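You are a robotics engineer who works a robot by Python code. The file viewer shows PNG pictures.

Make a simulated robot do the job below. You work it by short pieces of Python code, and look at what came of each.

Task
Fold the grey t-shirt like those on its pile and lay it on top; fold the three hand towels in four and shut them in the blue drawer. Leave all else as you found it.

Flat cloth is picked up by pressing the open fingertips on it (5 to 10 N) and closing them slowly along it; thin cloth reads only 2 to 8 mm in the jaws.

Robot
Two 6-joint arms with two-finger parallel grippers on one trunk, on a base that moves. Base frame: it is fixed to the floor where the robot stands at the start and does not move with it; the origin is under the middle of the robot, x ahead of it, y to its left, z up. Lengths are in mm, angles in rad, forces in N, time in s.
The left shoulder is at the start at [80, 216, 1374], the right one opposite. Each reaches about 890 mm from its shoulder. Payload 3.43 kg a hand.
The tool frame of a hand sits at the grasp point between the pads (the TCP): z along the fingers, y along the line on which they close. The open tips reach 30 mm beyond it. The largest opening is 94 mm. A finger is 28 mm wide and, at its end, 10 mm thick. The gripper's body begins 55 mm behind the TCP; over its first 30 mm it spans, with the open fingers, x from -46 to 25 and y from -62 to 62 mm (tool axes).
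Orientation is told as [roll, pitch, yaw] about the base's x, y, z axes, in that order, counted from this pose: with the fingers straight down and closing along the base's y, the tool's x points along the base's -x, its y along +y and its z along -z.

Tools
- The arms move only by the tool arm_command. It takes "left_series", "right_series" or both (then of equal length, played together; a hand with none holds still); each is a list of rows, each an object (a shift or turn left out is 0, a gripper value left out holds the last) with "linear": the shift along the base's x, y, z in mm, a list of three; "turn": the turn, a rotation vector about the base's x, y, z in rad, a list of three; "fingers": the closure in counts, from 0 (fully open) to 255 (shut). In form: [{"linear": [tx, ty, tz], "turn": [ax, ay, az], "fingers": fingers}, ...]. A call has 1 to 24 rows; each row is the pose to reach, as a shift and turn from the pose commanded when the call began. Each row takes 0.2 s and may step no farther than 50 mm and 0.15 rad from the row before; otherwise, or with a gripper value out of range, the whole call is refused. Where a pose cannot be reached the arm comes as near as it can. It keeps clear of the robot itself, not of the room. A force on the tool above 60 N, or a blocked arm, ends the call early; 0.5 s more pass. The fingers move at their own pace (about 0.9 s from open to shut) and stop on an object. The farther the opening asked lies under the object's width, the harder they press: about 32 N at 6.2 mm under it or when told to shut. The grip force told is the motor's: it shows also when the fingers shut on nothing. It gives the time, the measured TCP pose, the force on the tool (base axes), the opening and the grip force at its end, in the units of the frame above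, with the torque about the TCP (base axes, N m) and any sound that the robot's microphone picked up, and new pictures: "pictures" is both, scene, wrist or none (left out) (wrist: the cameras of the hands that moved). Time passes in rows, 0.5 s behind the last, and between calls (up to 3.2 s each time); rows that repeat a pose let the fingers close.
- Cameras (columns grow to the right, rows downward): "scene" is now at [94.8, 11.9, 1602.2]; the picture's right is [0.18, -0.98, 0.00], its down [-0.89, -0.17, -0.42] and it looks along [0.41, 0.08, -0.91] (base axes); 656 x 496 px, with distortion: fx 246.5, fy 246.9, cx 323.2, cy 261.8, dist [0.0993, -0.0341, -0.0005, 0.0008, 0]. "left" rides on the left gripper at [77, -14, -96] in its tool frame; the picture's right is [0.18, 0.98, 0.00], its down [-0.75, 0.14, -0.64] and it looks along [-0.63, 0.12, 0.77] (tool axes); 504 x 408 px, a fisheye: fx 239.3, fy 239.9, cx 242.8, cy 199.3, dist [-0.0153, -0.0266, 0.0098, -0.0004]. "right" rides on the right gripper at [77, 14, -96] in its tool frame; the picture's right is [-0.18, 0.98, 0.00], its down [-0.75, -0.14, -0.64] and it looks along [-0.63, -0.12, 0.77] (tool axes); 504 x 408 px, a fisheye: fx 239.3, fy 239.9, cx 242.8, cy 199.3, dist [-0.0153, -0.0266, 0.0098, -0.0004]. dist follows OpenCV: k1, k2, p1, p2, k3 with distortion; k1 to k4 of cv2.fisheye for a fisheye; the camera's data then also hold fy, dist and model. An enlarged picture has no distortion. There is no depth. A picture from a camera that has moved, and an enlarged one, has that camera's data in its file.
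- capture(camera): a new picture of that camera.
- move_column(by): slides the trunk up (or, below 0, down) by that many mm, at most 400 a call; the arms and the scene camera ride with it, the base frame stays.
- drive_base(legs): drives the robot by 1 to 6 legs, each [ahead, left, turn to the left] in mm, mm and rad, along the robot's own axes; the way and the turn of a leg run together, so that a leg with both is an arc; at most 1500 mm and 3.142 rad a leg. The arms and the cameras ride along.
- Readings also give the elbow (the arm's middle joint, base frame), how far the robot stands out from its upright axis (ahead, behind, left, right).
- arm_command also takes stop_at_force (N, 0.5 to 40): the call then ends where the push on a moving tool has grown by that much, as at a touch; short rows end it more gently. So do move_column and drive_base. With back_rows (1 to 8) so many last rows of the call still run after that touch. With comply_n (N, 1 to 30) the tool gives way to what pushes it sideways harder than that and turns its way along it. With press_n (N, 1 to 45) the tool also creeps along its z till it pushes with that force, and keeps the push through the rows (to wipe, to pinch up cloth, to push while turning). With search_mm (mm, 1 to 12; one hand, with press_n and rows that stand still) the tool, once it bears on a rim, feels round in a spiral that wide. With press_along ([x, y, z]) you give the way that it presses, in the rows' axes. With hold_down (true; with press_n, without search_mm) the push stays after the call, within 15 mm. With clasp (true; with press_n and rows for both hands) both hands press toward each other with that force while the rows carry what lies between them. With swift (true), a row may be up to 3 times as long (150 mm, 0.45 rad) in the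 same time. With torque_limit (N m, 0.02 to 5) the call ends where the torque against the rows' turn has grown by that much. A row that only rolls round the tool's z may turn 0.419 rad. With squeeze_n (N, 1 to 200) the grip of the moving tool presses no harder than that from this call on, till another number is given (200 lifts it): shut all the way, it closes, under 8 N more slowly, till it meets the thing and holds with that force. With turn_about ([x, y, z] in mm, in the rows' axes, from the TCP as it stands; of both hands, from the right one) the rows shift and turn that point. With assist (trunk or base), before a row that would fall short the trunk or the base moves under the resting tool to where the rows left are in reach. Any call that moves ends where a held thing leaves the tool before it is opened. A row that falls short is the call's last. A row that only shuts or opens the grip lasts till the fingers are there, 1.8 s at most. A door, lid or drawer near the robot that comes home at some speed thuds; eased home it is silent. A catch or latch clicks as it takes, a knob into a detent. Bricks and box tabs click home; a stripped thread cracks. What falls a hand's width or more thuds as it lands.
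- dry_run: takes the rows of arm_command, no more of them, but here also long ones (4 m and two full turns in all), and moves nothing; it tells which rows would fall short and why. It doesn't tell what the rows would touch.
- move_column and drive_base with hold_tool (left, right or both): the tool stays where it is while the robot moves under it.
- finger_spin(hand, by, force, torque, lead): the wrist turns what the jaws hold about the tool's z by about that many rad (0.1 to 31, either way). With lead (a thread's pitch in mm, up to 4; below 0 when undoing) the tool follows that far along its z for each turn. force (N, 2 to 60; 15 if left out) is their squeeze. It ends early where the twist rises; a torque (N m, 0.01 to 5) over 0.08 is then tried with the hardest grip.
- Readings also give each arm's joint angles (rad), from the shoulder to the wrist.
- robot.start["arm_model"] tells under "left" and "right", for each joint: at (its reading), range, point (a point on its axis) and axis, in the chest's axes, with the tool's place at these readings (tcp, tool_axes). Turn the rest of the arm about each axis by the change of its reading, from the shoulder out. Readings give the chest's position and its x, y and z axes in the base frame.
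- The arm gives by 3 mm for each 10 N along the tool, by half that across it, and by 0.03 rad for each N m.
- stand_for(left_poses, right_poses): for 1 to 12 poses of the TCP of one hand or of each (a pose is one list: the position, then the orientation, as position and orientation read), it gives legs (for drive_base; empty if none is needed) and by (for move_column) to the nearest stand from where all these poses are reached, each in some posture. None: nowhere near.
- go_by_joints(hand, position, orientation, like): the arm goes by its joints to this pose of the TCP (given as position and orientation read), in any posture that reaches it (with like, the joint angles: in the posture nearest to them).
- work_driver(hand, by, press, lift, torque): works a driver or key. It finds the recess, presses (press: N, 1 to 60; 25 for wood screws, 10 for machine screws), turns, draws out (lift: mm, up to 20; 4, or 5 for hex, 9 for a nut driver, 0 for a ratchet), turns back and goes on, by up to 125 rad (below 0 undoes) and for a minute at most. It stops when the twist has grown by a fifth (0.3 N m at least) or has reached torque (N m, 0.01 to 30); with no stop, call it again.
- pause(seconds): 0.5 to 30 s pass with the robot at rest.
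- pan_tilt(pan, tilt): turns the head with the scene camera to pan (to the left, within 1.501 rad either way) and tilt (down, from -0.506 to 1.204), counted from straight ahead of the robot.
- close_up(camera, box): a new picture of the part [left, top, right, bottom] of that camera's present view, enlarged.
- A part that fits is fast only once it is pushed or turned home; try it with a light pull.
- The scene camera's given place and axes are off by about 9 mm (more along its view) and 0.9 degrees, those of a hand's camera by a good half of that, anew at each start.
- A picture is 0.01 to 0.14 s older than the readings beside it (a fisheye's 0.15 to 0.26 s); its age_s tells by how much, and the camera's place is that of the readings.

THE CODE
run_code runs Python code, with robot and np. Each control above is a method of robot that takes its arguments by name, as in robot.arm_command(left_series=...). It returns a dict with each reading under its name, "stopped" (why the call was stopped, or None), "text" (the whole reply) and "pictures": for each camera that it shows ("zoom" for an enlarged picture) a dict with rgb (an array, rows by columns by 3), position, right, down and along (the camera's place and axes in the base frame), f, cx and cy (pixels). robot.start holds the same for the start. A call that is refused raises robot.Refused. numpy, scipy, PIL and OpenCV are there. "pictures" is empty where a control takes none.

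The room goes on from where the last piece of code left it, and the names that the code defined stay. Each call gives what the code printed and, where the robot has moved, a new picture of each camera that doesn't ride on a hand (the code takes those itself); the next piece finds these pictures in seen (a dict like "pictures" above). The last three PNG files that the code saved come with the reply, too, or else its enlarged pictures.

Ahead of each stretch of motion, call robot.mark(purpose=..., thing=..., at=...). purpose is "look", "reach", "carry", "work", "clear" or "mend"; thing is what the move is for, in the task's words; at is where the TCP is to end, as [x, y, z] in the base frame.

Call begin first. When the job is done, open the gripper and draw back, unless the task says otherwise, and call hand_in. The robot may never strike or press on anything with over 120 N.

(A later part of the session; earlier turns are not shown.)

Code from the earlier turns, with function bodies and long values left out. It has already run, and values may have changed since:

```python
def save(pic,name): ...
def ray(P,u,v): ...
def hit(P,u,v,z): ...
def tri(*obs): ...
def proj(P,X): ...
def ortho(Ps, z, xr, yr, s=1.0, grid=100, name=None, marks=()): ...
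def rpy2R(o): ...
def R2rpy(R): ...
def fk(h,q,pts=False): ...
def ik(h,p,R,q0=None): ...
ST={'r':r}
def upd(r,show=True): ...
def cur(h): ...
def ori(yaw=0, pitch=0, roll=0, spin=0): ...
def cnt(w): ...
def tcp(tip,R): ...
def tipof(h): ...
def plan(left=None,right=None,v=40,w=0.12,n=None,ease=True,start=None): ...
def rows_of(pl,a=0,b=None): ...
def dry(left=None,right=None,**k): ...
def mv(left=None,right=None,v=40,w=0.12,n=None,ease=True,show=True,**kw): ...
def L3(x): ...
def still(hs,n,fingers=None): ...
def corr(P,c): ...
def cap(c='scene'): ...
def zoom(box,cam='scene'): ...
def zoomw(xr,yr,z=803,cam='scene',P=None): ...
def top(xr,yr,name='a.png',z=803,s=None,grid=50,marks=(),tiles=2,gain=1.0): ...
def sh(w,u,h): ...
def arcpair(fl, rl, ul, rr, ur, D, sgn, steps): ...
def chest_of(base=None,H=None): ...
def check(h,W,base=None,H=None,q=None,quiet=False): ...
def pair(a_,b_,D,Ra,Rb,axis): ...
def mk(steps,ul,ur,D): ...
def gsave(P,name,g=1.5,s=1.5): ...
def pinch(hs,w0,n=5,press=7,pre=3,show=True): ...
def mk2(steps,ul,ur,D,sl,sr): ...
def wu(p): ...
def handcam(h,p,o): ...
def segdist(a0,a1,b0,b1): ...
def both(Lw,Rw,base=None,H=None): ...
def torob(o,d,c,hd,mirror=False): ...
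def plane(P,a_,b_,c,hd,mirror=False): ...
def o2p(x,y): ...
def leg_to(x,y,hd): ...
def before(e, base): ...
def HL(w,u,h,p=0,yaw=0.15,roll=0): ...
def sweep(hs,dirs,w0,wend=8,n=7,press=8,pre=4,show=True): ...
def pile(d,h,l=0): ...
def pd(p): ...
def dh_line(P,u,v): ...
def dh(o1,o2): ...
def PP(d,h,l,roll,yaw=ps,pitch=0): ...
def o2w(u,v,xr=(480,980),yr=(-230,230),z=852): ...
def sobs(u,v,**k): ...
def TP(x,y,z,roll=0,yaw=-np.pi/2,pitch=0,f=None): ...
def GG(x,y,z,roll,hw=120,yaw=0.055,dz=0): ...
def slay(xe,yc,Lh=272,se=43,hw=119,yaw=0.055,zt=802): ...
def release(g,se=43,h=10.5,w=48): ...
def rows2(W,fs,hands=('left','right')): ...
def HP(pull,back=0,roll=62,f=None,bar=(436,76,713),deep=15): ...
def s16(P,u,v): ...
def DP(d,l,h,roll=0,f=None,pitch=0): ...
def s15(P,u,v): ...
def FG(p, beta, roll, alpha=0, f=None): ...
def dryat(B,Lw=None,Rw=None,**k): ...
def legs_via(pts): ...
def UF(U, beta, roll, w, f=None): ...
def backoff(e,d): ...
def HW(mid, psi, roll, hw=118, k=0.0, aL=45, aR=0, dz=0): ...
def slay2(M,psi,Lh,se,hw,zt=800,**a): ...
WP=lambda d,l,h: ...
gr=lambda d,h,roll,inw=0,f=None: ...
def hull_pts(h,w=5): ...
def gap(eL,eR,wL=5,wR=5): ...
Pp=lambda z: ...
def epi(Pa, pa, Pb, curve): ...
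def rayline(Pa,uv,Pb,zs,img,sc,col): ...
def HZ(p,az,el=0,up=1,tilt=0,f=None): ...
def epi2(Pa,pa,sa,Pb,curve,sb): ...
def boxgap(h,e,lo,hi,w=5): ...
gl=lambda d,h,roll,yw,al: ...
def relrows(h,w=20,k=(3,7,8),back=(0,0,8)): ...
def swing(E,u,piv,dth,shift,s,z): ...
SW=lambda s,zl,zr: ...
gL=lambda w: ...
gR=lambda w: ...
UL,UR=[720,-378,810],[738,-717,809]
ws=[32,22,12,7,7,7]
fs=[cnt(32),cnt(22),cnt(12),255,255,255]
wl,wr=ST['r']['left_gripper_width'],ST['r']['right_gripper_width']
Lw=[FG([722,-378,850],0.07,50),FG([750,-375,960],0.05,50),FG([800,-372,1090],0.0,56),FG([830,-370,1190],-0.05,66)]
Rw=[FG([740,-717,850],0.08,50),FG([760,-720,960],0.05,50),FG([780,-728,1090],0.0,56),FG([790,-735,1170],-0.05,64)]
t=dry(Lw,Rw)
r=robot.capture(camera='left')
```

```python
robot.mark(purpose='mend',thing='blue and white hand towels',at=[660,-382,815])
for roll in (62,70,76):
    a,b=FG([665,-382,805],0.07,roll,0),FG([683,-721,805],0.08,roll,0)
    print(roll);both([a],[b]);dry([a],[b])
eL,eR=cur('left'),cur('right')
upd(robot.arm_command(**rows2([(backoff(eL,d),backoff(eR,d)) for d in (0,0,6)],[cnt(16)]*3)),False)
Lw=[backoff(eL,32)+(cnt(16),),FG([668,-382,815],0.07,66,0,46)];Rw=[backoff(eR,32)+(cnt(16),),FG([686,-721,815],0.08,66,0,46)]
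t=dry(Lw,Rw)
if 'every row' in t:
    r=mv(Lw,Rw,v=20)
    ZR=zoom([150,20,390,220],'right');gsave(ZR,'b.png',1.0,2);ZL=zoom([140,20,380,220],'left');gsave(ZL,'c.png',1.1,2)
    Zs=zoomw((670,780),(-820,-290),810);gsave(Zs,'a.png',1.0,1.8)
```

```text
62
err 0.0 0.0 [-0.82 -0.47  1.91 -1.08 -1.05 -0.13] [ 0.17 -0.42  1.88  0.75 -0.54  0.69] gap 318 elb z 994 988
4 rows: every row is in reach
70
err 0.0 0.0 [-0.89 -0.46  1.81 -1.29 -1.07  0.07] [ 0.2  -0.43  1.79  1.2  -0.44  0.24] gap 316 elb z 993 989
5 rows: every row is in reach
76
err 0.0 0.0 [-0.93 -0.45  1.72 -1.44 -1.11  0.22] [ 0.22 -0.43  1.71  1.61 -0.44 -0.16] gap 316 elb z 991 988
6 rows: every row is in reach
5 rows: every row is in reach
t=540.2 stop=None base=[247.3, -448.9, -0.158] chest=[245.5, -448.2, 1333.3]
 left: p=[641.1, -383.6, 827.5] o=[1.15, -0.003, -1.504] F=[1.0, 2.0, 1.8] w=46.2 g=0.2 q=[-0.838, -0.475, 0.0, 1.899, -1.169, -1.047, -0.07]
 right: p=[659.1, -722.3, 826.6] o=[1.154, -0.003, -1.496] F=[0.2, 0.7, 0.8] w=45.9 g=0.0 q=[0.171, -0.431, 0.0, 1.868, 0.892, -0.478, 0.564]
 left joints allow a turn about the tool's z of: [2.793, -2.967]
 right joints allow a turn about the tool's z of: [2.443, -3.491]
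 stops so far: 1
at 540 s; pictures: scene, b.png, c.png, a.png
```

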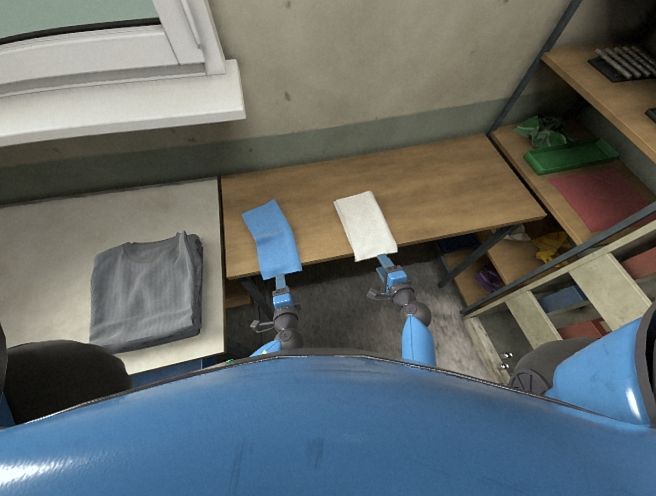

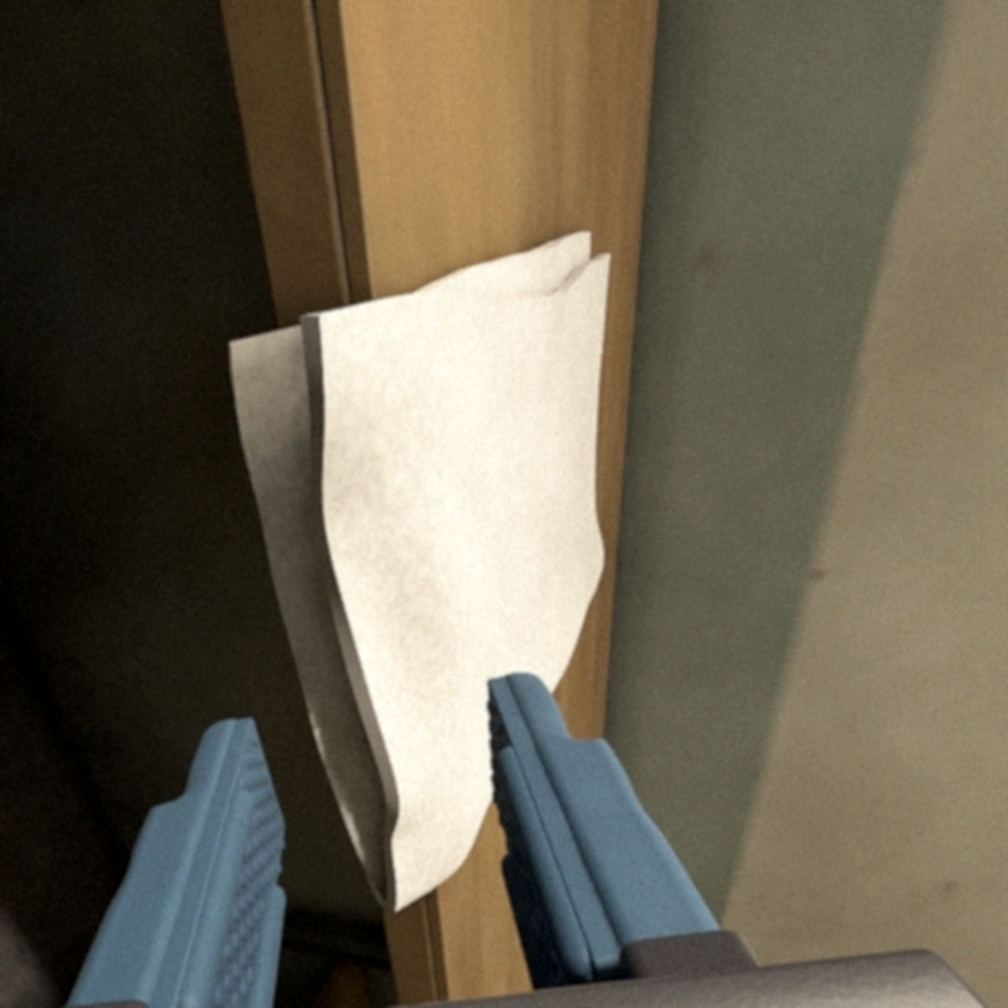

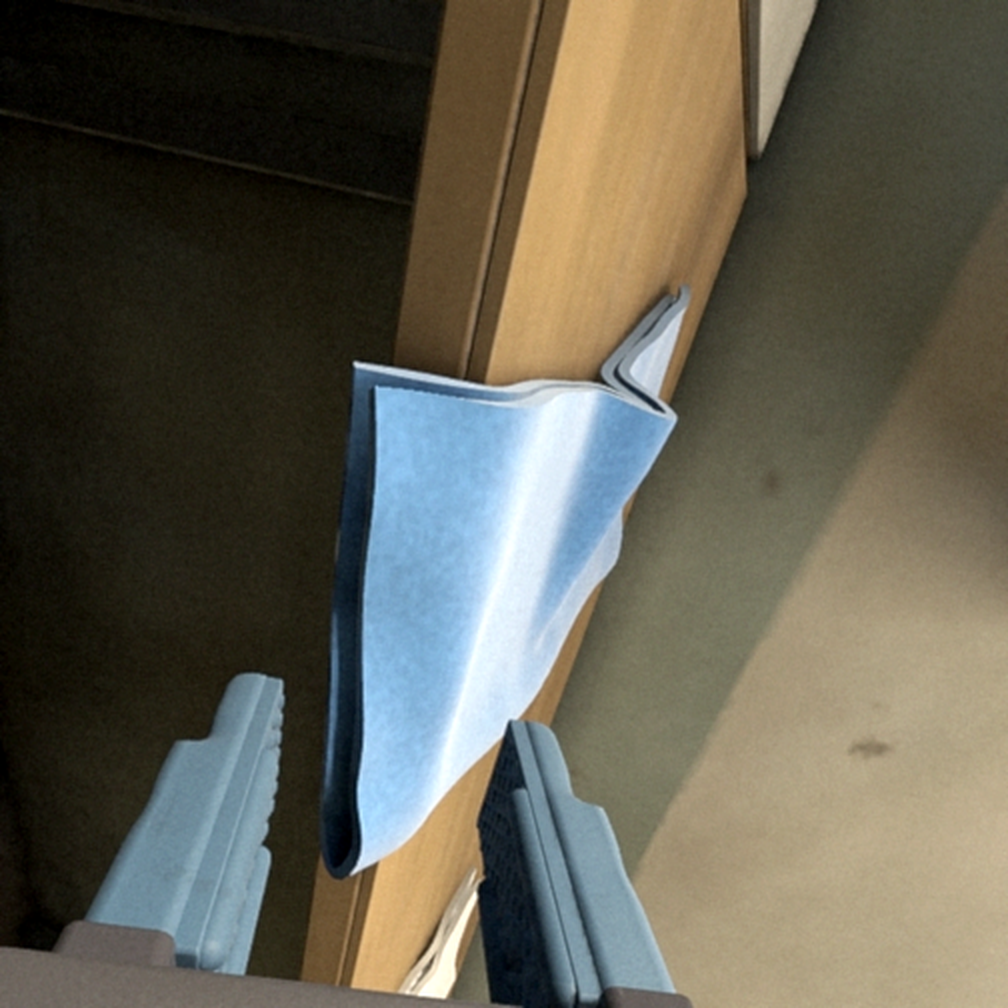

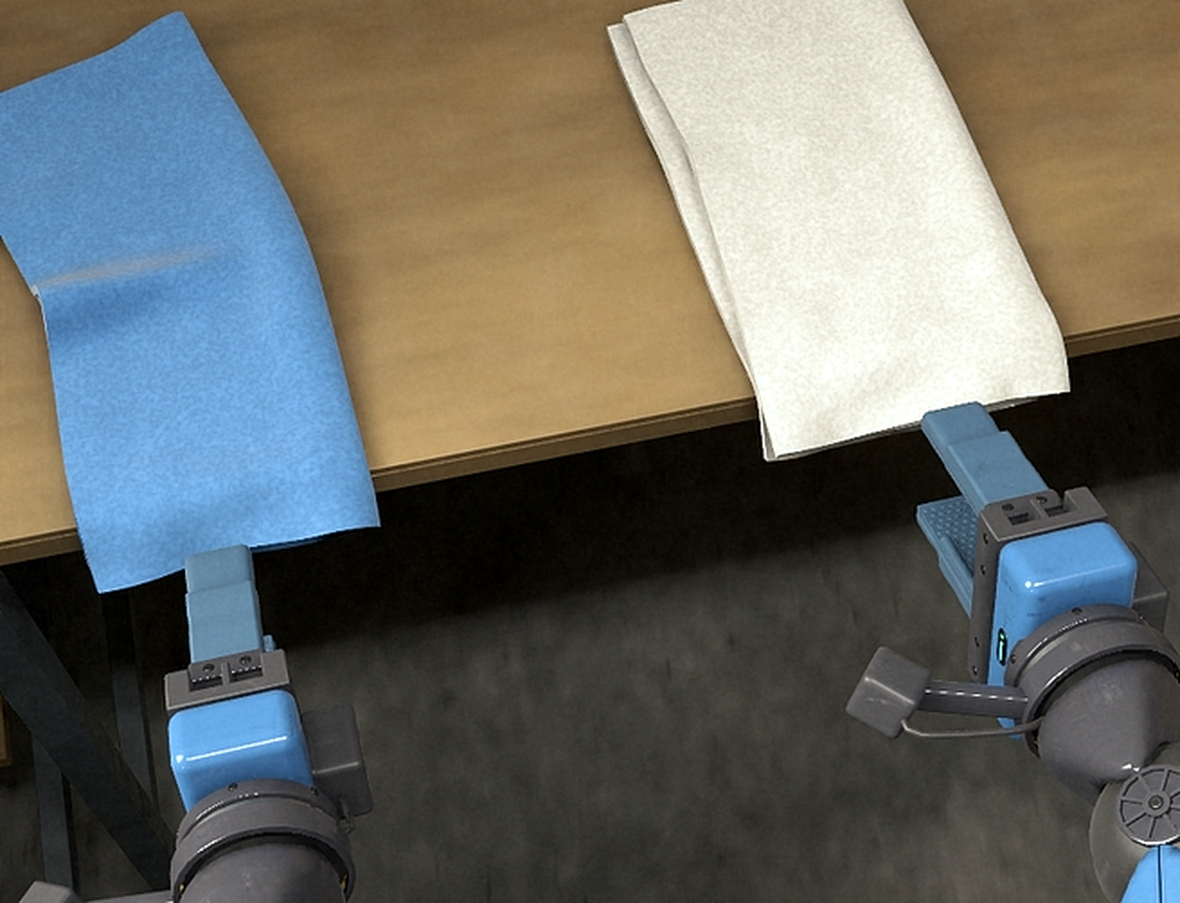

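```python
S=lambda u,v:(Zs,u/1.8,v/1.8);h2=lambda P,u,v:(P,u/2,v/2)
print('W top',tri(S(787,457),h2(ZR,318,316)),'bot',tri(S(767,460),h2(ZR,230,341)),'fold',tri(S(1069,390),h2(ZR,395,908)))
print('B top',tri(S(100,592),h2(ZL,377,388)),'fold',tri(S(379,526),h2(ZL,350,872)))
def onplane(P,u,v,y):
    o,d=ray(P,u/2,v/2);return (o+d*(y-o[1])/d[1]).round(1)
def edge_at(P,curve,xs,y):
    # points of an image curve where the sight line crosses y
    return [onplane(P,u,v,y) for u,v in curve]
print('W bench',[hit(ZR,u/2,v/2,800).round(1) for u,v in [(345,20),(370,280),(443,950)]])
print('B bench',[hit(ZL,u/2,v/2,800).round(1) for u,v in [(560,30),(492,370),(372,920)]])
for nm,P,crv,crS in (('Wtop',ZR,[(318,316),(323,480),(338,590),(380,720),(398,800),(395,908)],[(850,437),(900,421),(1010,401)]),('Wbot',ZR,[(230,341),(245,460),(280,610),(315,740),(350,840),(390,905)],[(860,437),(905,426),(1010,404)]),('Btop',ZL,[(377,388),(374,500),(365,620),(358,780),(355,860)],[(150,574),(180,559),(270,543)])):
    print(nm,[epi2(Zs,p,1.8,P,crv,2)[0] for p in crS])
print('Bbot',[onplane(ZL,u,v,-380) for u,v in [(335,600),(330,680),(326,740)]],'Btop',[onplane(ZL,u,v,-380) for u,v in [(366,600),(362,680),(359,740)]])
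```

```text
W top (array([ 702.9, -646.2,  806.3]), [1.7, 1.7]) bot (array([ 717.2, -644.4,  777.8]), [0.2, 0.2]) fold (array([ 722.7, -796.4,  794.8]), [0.1, 0.1])
B top (array([ 695.8, -318.2,  786.7]), [0.3, 0.3]) fold (array([ 703.7, -450.5,  799.7]), [1.6, 1.6])
W bench [array([ 740.1, -602.8,  800. ]), array([ 740.1, -637.9,  800. ]), array([ 748.9, -838.5,  800. ])]
B bench [array([ 721.3, -258.3,  800. ]), array([ 729.3, -309.9,  800. ]), array([ 745. , -501.4,  800. ])]
Wtop [array([ 714.4, -683.1,  795.6]), array([ 718.7, -709.2,  796.3]), array([ 718.6, -763.3,  800.8])]
Wbot [array([ 725.6, -695.2,  771.1]), array([ 728. , -718.8,  771.2]), array([ 728.1, -771.7,  778.3])]
Btop [array([ 700.6, -341.8,  788.3]), array([ 706.4, -356.3,  787.3]), array([ 704.7, -399.6,  794.1])]
Bbot [array([ 746.6, -380. ,  760.1]), array([ 686.4, -380. ,  790.8]), array([ 657.3, -380. ,  805.5])] Btop [array([ 757.8, -380. ,  766.3]), array([ 693.6, -380. ,  796.4]), array([ 662.8, -380. ,  810.8])]
at 540 s; pictures: none, as the robot has not moved
```

```python
qL=lambda x,f=None: FG([x,-381+0.07*(x-700),807],0.07,85,0,f);qR=lambda x,f=None: FG([x,-719+0.08*(x-715),807],0.08,85,0,f)
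Lw=[FG([672,-382,811],0.07,76,0,94),qL(684,94),qL(726,94)];Rw=[FG([690,-721,811],0.08,76,0,94),qR(700,94),qR(741,94)]
both(Lw,Rw);t=dry(Lw,Rw)
if 'every row' in t:
    robot.mark(purpose='mend',thing='blue and white hand towels',at=L3(qL(722)[0]))
    mv(Lw[:2],Rw[:2],v=12,w=0.08,show=False);print(ST['r']['left_gripper_width'],ST['r']['right_gripper_width'])
    r=mv(Lw[2:],Rw[2:],v=8,stop_at_force=6)
    gsave(zoom([100,20,380,260],'right'),'b.png',1.3,2);gsave(zoom([100,20,380,260],'left'),'c.png',1.3,2)
```

```text
err 0.0 0.0 [-0.89 -0.44  1.74 -1.44 -1.08  0.19] [ 0.21 -0.42  1.72  1.56 -0.43 -0.11] gap 317 elb z 990 987
err 0.0 0.0 [-0.86 -0.39  1.56 -1.68 -1.1   0.4 ] [ 0.2  -0.36  1.54  2.12 -0.52 -0.66] gap 320 elb z 984 981
err 0.0 0.0 [-0.68 -0.33  1.52 -1.75 -0.92  0.41] [ 0.12 -0.26  1.47  2.19 -0.44 -0.7 ] gap 327 elb z 979 974
6 rows: every row is in reach
93.9 93.9
t=543.9 stop=None base=[247.3, -448.9, -0.158] chest=[245.7, -448.3, 1333.3]
 left: p=[695.6, -380.8, 809.3] o=[1.482, 0.003, -1.504] F=[0.9, 2.5, 1.1] w=93.9 g=0.1 q=[-0.674, -0.333, 0.0, 1.527, -1.754, -0.918, 0.405]
 right: p=[710.9, -719.2, 810.5] o=[1.483, 0.002, -1.485] F=[-0.8, -0.2, 0.3] w=93.9 g=0.1 q=[0.122, -0.264, 0.0, 1.478, 2.164, -0.447, -0.675]
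 left joints allow a turn about the tool's z of: [3.316, -2.618]
 right joints allow a turn about the tool's z of: [3.665, -2.269]
 stops so far: 1
at 544 s; pictures: scene, b.png, c.png
```

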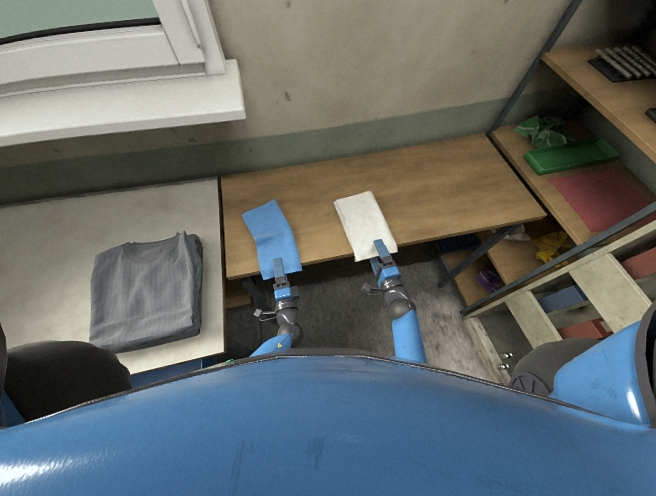

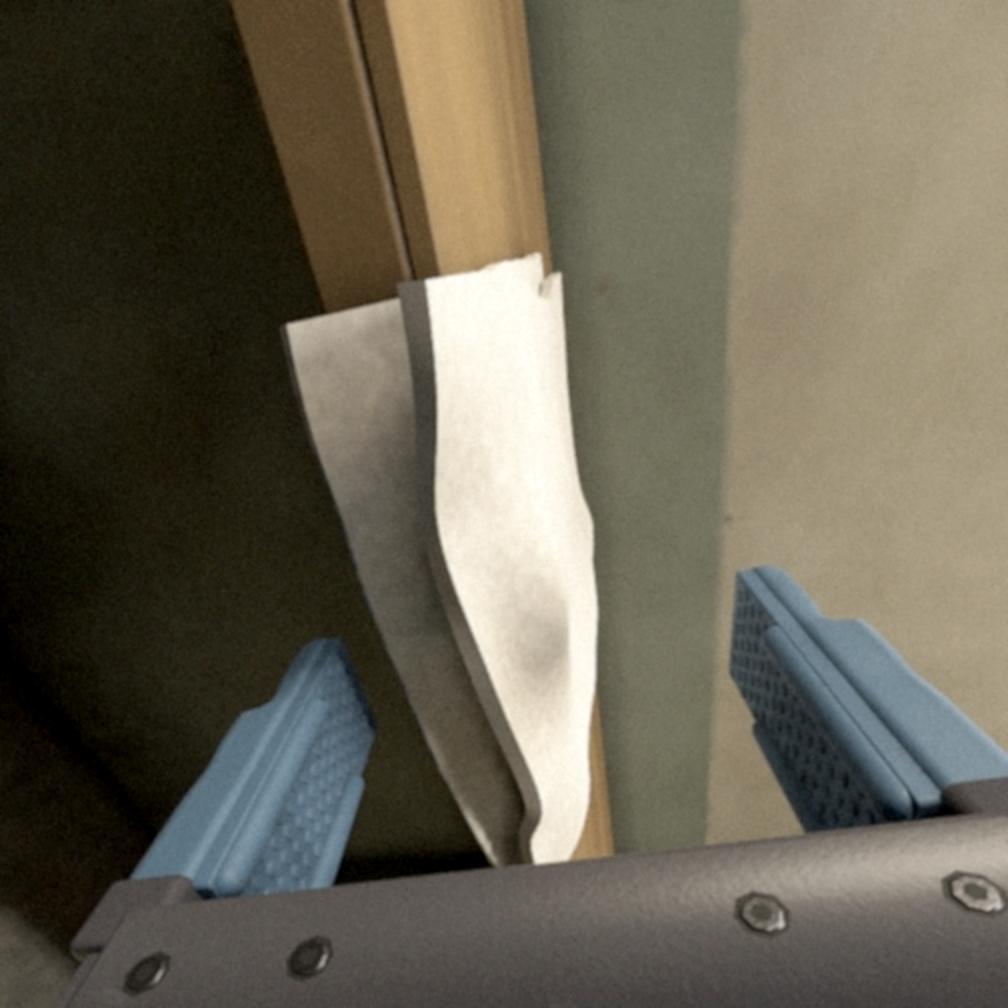

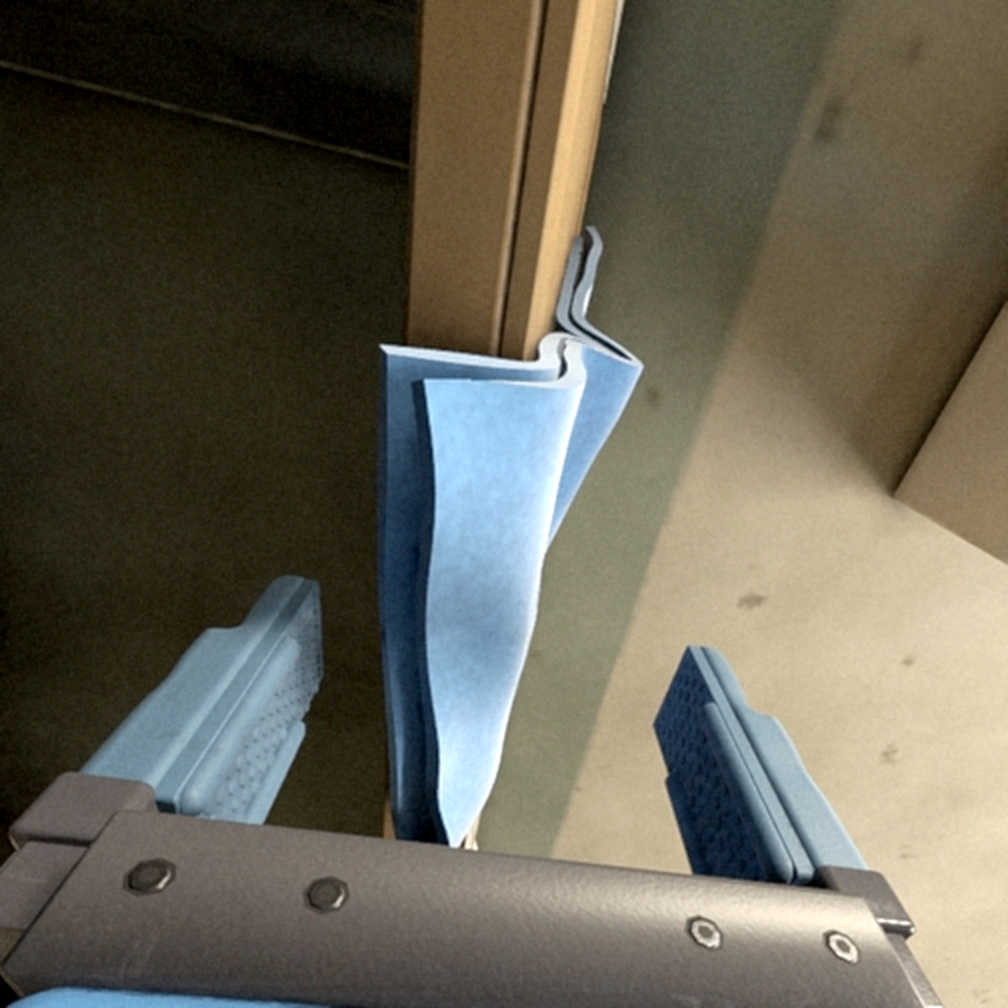

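```python
seq=[(726,740,76),(725,739,66),(724,736,56),(722,732,46),(720,729,36),(718,727,26),(718,727,20),(718,727,20)]
upd(robot.arm_command(**rows2([(qL(a),qR(b)) for a,b,w in seq],[cnt(w) for a,b,w in seq])))
gsave(zoom([150,60,350,260],'right'),'b.png',1.3,2);gsave(zoom([140,60,340,260],'left'),'c.png',1.3,2)
Zs=zoomw((670,780),(-820,-290),810);gsave(Zs,'a.png',1.0,1.8)
```

```text
t=545.9 stop=None base=[247.3, -448.9, -0.158] chest=[245.6, -448.2, 1333.3]
 left: p=[688.7, -381.6, 809.3] o=[1.487, -0.005, -1.504] F=[1.0, 3.1, 0.6] w=19.5 g=0.0 q=[-0.703, -0.342, 0.0, 1.531, -1.751, -0.946, 0.419]
 right: p=[697.2, -720.2, 808.9] o=[1.482, 0.002, -1.494] F=[0.9, 1.2, 0.0] w=19.5 g=0.0 q=[0.138, -0.297, 0.0, 1.499, 2.175, -0.459, -0.688]
 left_mean force: [1.15, 2.92, 0.68]
 right_mean force: [0.92, 1.24, -0.01]
 left joints allow a turn about the tool's z of: [3.316, -2.443]
 right joints allow a turn about the tool's z of: [3.665, -2.269]
 stops so far: 1
at 546 s; pictures: scene, b.png, c.png, a.png
```

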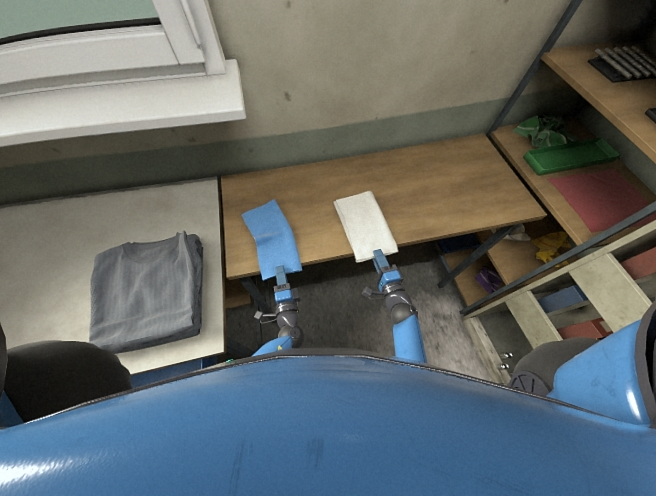

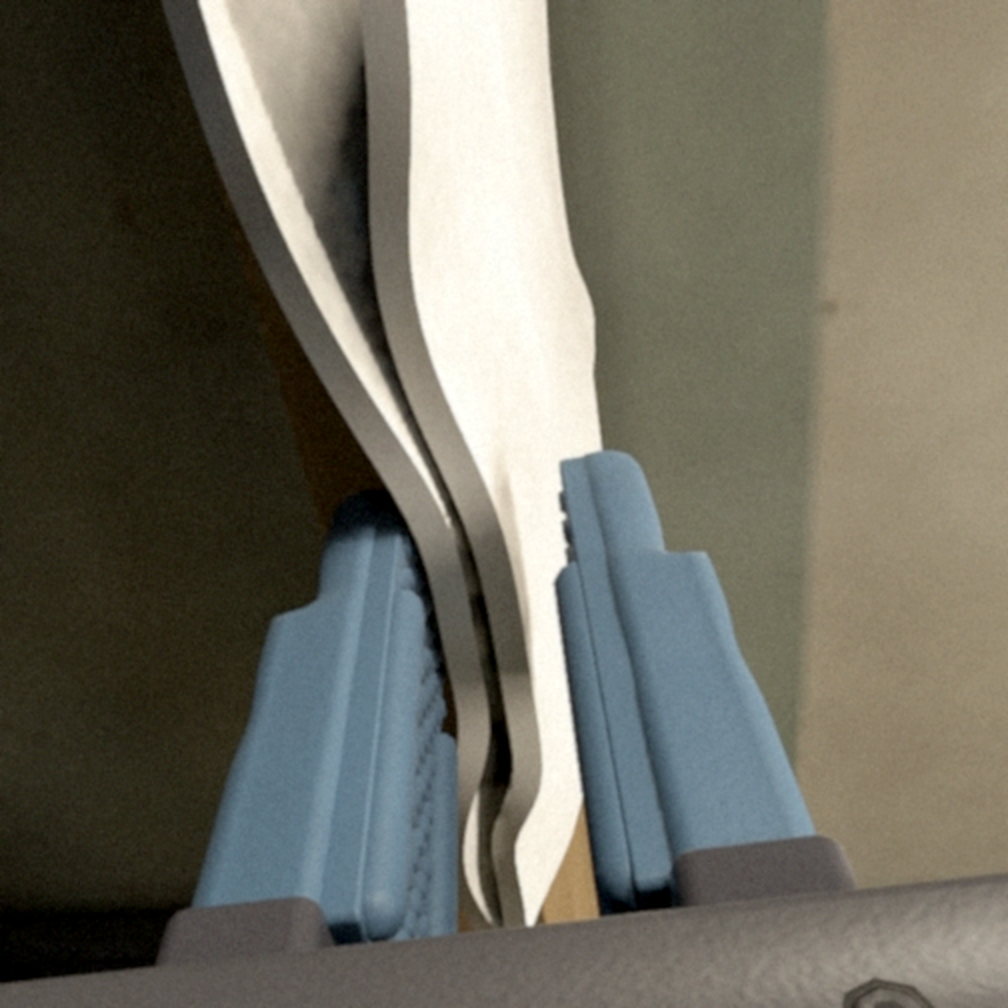

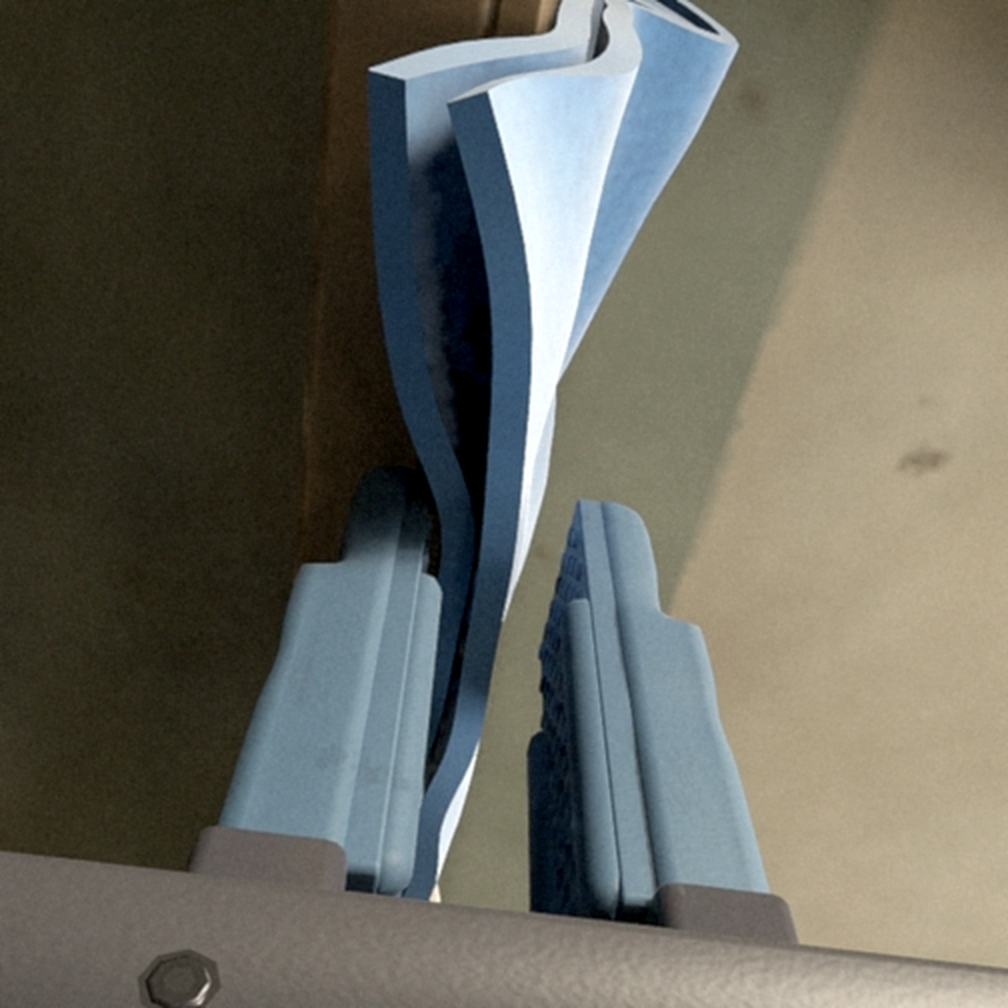

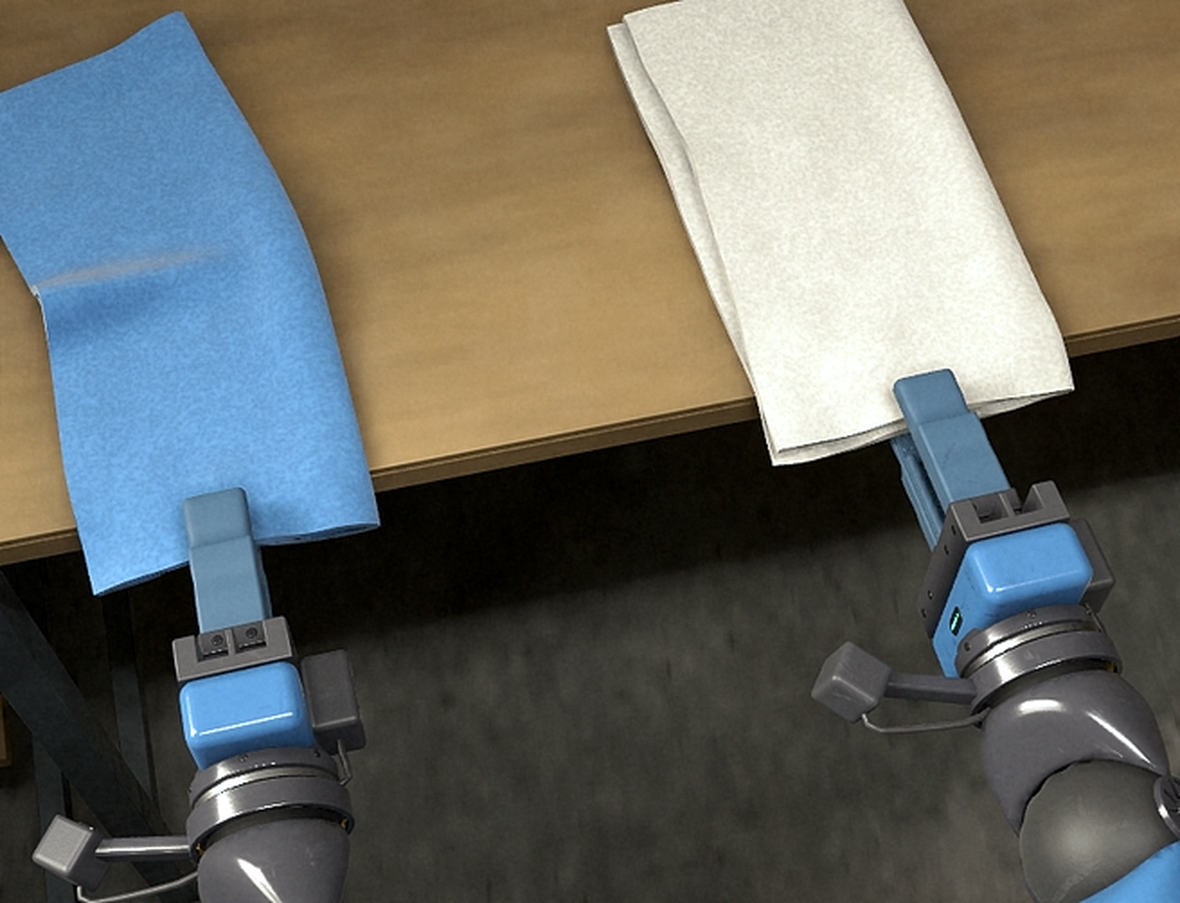

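```python
seq=[(721,732,20),(723,736,20),(723,736,20)]
upd(robot.arm_command(**rows2([(qL(a),qR(b)) for a,b,w in seq],[cnt(w) for a,b,w in seq])),False)
upd(robot.arm_command(**still(['left','right'],1,255)))
wl,wr=ST['r']['left_gripper_width'],ST['r']['right_gripper_width']
Lw=[FG([724,-379,845],0.07,76),FG([755,-375,950],0.05,58),FG([800,-372,1085],0.0,56),FG([830,-370,1190],-0.05,66)]
Rw=[FG([737,-717,845],0.08,76),FG([762,-720,950],0.05,58),FG([780,-728,1085],0.0,56),FG([790,-735,1170],-0.05,64)]
t=dry(Lw,Rw)
if 'every row' in t and min(wl,wr)>4:
    robot.mark(purpose='carry',thing='blue and white hand towels',at=L3(Lw[-1][0]))
    r=mv(Lw,Rw,v=30)
    gsave(zoom([200,150,470,330]),'a.png',1.0,1.6);gsave(cap('right'),'b.png',1.0,2);gsave(cap('left'),'c.png',1.1,2)
else:
    gsave(zoom([150,60,350,260],'right'),'b.png',1.3,2);gsave(zoom([140,60,340,260],'left'),'c.png',1.3,2)
```

```text
t=547.5 stop=None base=[247.3, -448.9, -0.158] chest=[245.6, -448.3, 1333.3]
 left: p=[692.5, -382.2, 809.6] o=[1.48, 0.003, -1.497] F=[-0.1, 2.0, 3.4] w=5.4 g=32.2 q=[-0.695, -0.333, 0.0, 1.529, -1.738, -0.941, 0.398]
 right: p=[706.1, -719.7, 810.4] o=[1.48, -0.005, -1.494] F=[-0.4, -0.6, 0.3] w=5.1 g=32.1 q=[0.124, -0.278, 0.0, 1.492, 2.171, -0.438, -0.688]
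 left_mean force: [-0.13, 2.07, 3.22]
 right_mean force: [-0.44, -0.59, 0.47]
 left joints allow a turn about the tool's z of: [3.316, -2.618]
 right joints allow a turn about the tool's z of: [3.665, -2.269]
 stops so far: 1
12 rows: every row is in reach
t=552.1 stop=None base=[247.3, -448.9, -0.158] chest=[246.0, -448.3, 1333.4]
 left: p=[802.5, -368.5, 1202.1] o=[1.152, -0.003, -1.62] F=[0.1, 3.3, 1.5] w=5.4 g=31.9 q=[-0.25, 0.295, 0.0, 2.515, -0.328, -1.676, -1.452]
 right: p=[763.5, -734.0, 1182.2] o=[1.122, 0.002, -1.62] F=[-0.3, 0.7, 0.1] w=5.1 g=32.1 q=[0.016, 0.272, 0.0, 2.463, 0.115, -1.616, 1.522]
 left joints allow a turn about the tool's z of: [1.396, -4.363]
 right joints allow a turn about the tool's z of: [1.396, -4.538]
 stops so far: 1
at 555 s; pictures: scene, a.png, b.png, c.png
```

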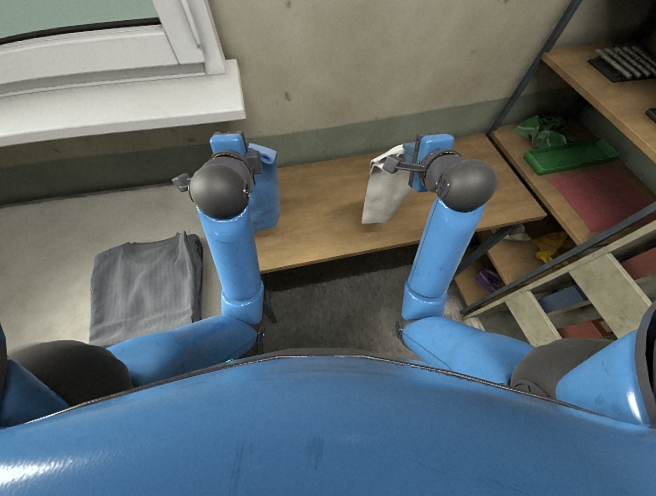

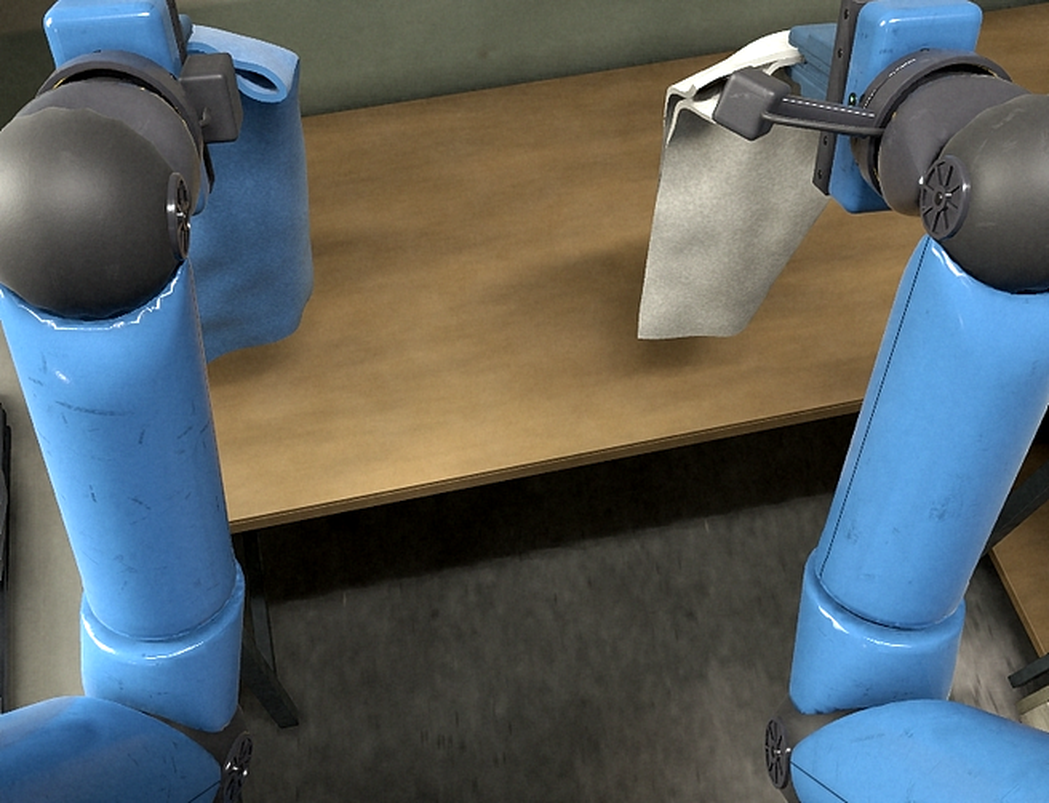

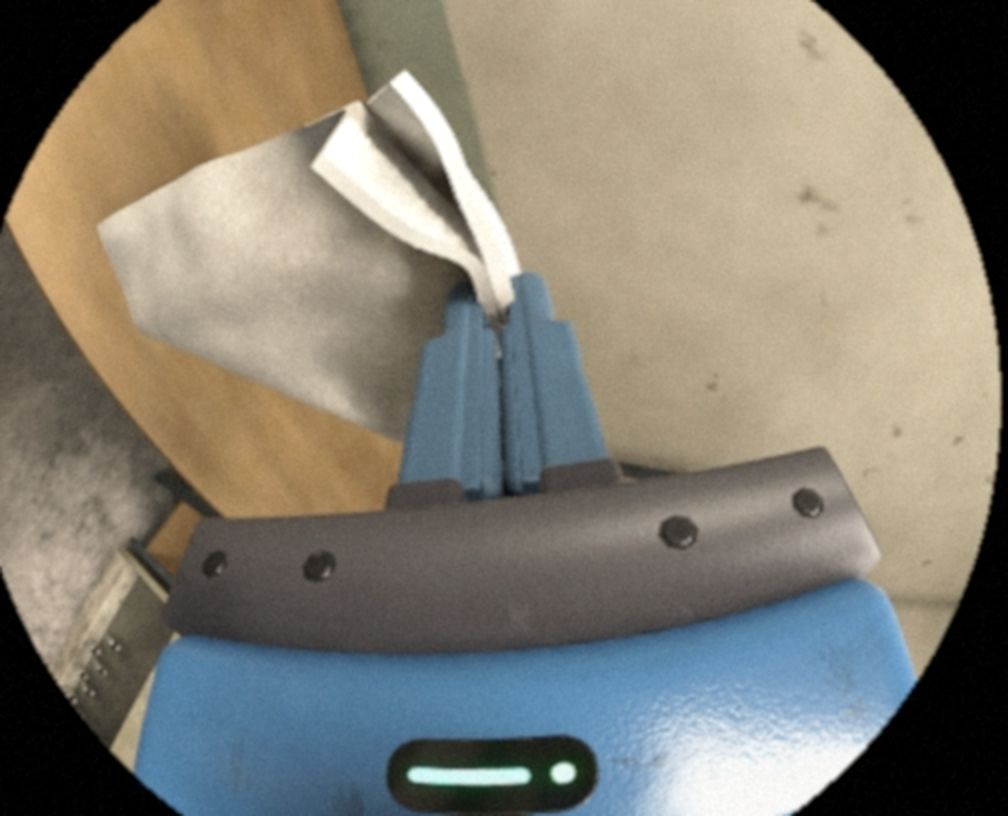

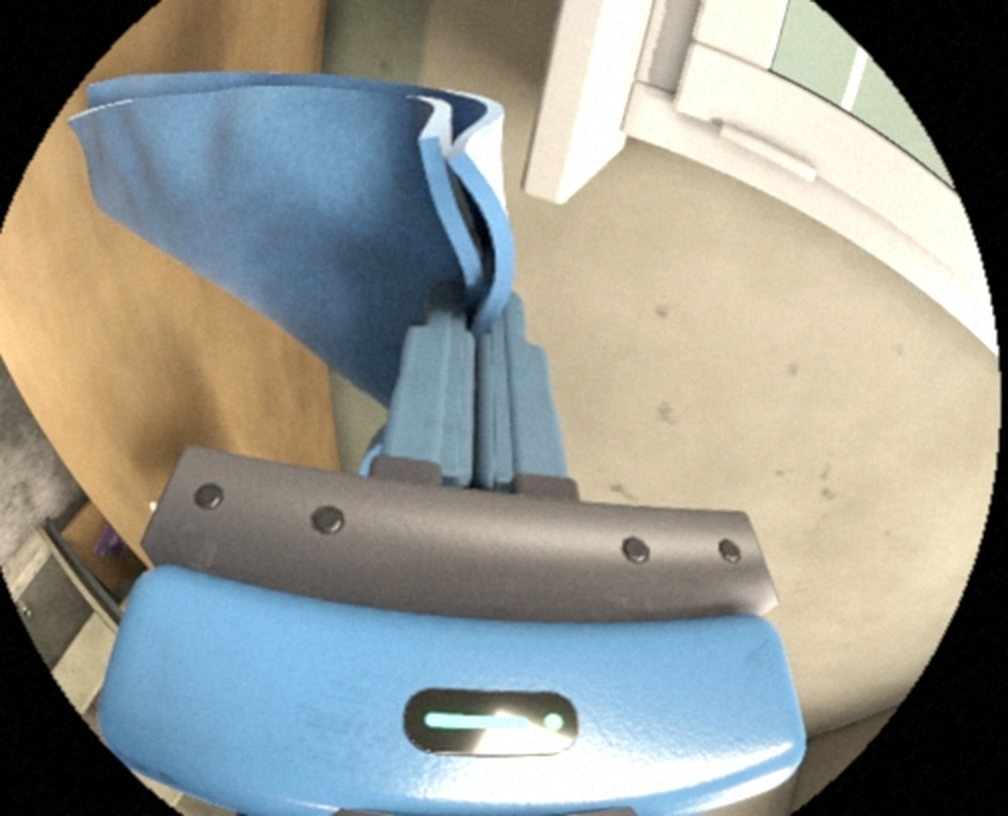

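```python
for by in (0,40,70):
  for H in (1360,1410):
    B=(-150,by,0.055);print(by,H)
    check('right',[DP(120,-20,290,-20),DP(120,-180,130,-25),DP(120,-62,26,-40)],B,H,q=np.array([0.2,0.2,0,1.5,0,-1.5,0.]))
```

```text
0 1360
right [348.3, 61.3, 968.2] err 36.4 [-0.65  0.51  0.    1.42 -0.35 -2.01  0.5 ] elbow [ 101.  -74. 1063.] wrist [ 336.  128. 1141.]
right [356.2, -96.1, 807.2] err 0.0 [-0.4   0.29  0.    1.3  -0.41 -1.76  0.36] elbow [  66. -150. 1023.] wrist [352. -10. 993.]
right [350.0, 28.3, 699.0] err 42.7 [-0.68  0.71  0.    0.22 -0.52 -1.29  0.89] elbow [ 138.  -33. 1110.] wrist [310. 124. 891.]
0 1410
right [348.3, 61.3, 968.2] err 5.6 [-0.65  0.52  0.    1.31 -0.31 -2.01  0.55] elbow [ 103.  -74. 1114.] wrist [ 344.  131. 1158.]
right [356.2, -96.1, 807.2] err 0.0 [-0.4   0.32  0.    1.1  -0.4  -1.6   0.43] elbow [  75. -145. 1078.] wrist [352. -10. 993.]
right [350.0, 28.3, 699.0] err 68.7 [-0.67  0.66  0.    0.22 -0.52 -1.16  0.91] elbow [ 129.  -44. 1146.] wrist [293. 102. 914.]
40 1360
right [348.3, 61.3, 968.2] err 41.1 [-0.59  0.42  0.    1.56 -0.37 -2.01  0.42] elbow [  86.  -61. 1045.] wrist [ 330.  124. 1138.]
right [356.2, -96.1, 807.2] err 0.0 [-0.32  0.24  0.    1.37 -0.42 -1.74  0.28] elbow [  55. -126. 1017.] wrist [352. -10. 993.]
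right [350.0, 28.3, 699.0] err 29.2 [-0.63  0.69  0.    0.22 -0.55 -1.3   0.87] elbow [ 143.   -7. 1105.] wrist [320. 137. 881.]
40 1410
right [348.3, 61.3, 968.2] err 11.6 [-0.59  0.43  0.    1.43 -0.33 -2.01  0.47] elbow [  90.  -59. 1097.] wrist [ 342.  130. 1154.]
right [356.2, -96.1, 807.2] err 0.0 [-0.32  0.27  0.    1.18 -0.41 -1.59  0.35] elbow [  63. -123. 1070.] wrist [352. -10. 993.]
right [350.0, 28.3, 699.0] err 55.6 [-0.62  0.64  0.    0.22 -0.55 -1.16  0.89] elbow [ 133.  -18. 1141.] wrist [301. 116. 904.]
70 1360
right [348.3, 61.3, 968.2] err 42.8 [-0.55  0.36  0.    1.65 -0.38 -2.01  0.36] elbow [  76.  -49. 1035.] wrist [ 326.  122. 1137.]
right [356.2, -96.1, 807.2] err 0.0 [-0.25  0.21  0.    1.41 -0.43 -1.73  0.21] elbow [  48. -107. 1013.] wrist [352. -10. 993.]
right [350.0, 28.3, 699.0] err 19.7 [-0.58  0.68  0.    0.22 -0.57 -1.3   0.85] elbow [ 147.   11. 1101.] wrist [327. 145. 873.]
70 1410
right [348.3, 61.3, 968.2] err 14.0 [-0.54  0.38  0.    1.52 -0.34 -2.01  0.41] elbow [  81.  -47. 1087.] wrist [ 340.  129. 1153.]
right [356.2, -96.1, 807.2] err 0.0 [-0.25  0.23  0.    1.22 -0.42 -1.57  0.28] elbow [  55. -104. 1066.] wrist [352. -10. 993.]
right [350.0, 28.3, 699.0] err 46.6 [-0.57  0.62  0.    0.22 -0.58 -1.16  0.87] elbow [ 136.    0. 1137.] wrist [307. 124. 897.]
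at 555 s; pictures: none, as the robot has not moved
```

```python
robot.mark(purpose='carry',thing='blue and white hand towels',at=[410,-130,1290])
upd(robot.move_column(by=115),False)
lg=legs_via([(150,-415,-0.02),(-15,-345,0.06),(-150,-100,0.055),(-150,30,0.055)]);print(lg)
upd(robot.drive_base(legs=lg))
```

```text
[[-98.1, 24.5, 0.138], [-163.6, 73.3, 0.08], [-120.7, 252.4, -0.005], [7.1, 129.8, 0.0]]
t=563.0 stop=None base=[-151.0, 27.5, 0.054] chest=[-148.7, 30.9, 1447.9]
 left: p=[378.4, 226.1, 1317.5] o=[1.154, -0.004, -1.409] F=[0.1, 3.0, 1.7] w=5.4 g=32.6 q=[-0.25, 0.298, 0.0, 2.515, -0.328, -1.679, -1.456]
 right: p=[417.3, -139.2, 1298.2] o=[1.122, 0.002, -1.409] F=[-0.1, 0.3, 0.5] w=5.1 g=32.1 q=[0.016, 0.276, 0.0, 2.464, 0.113, -1.62, 1.527]
 stops so far: 1
at 564 s; pictures: scene
```

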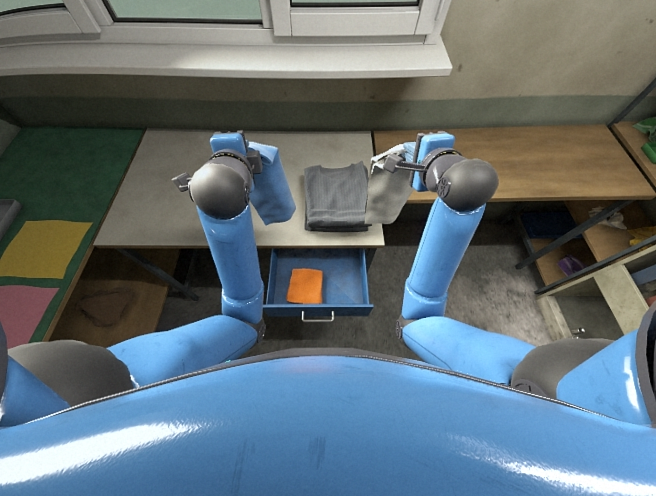

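```python
Ps=top((190,520),(-170,290),'a.png',z=655,gain=1.3)
Zo=zoomw((250,440),(30,220),665);gsave(Zo,'b.png',1.0,1.6)
```

```text
at 570 s; pictures: a.png, b.png
```

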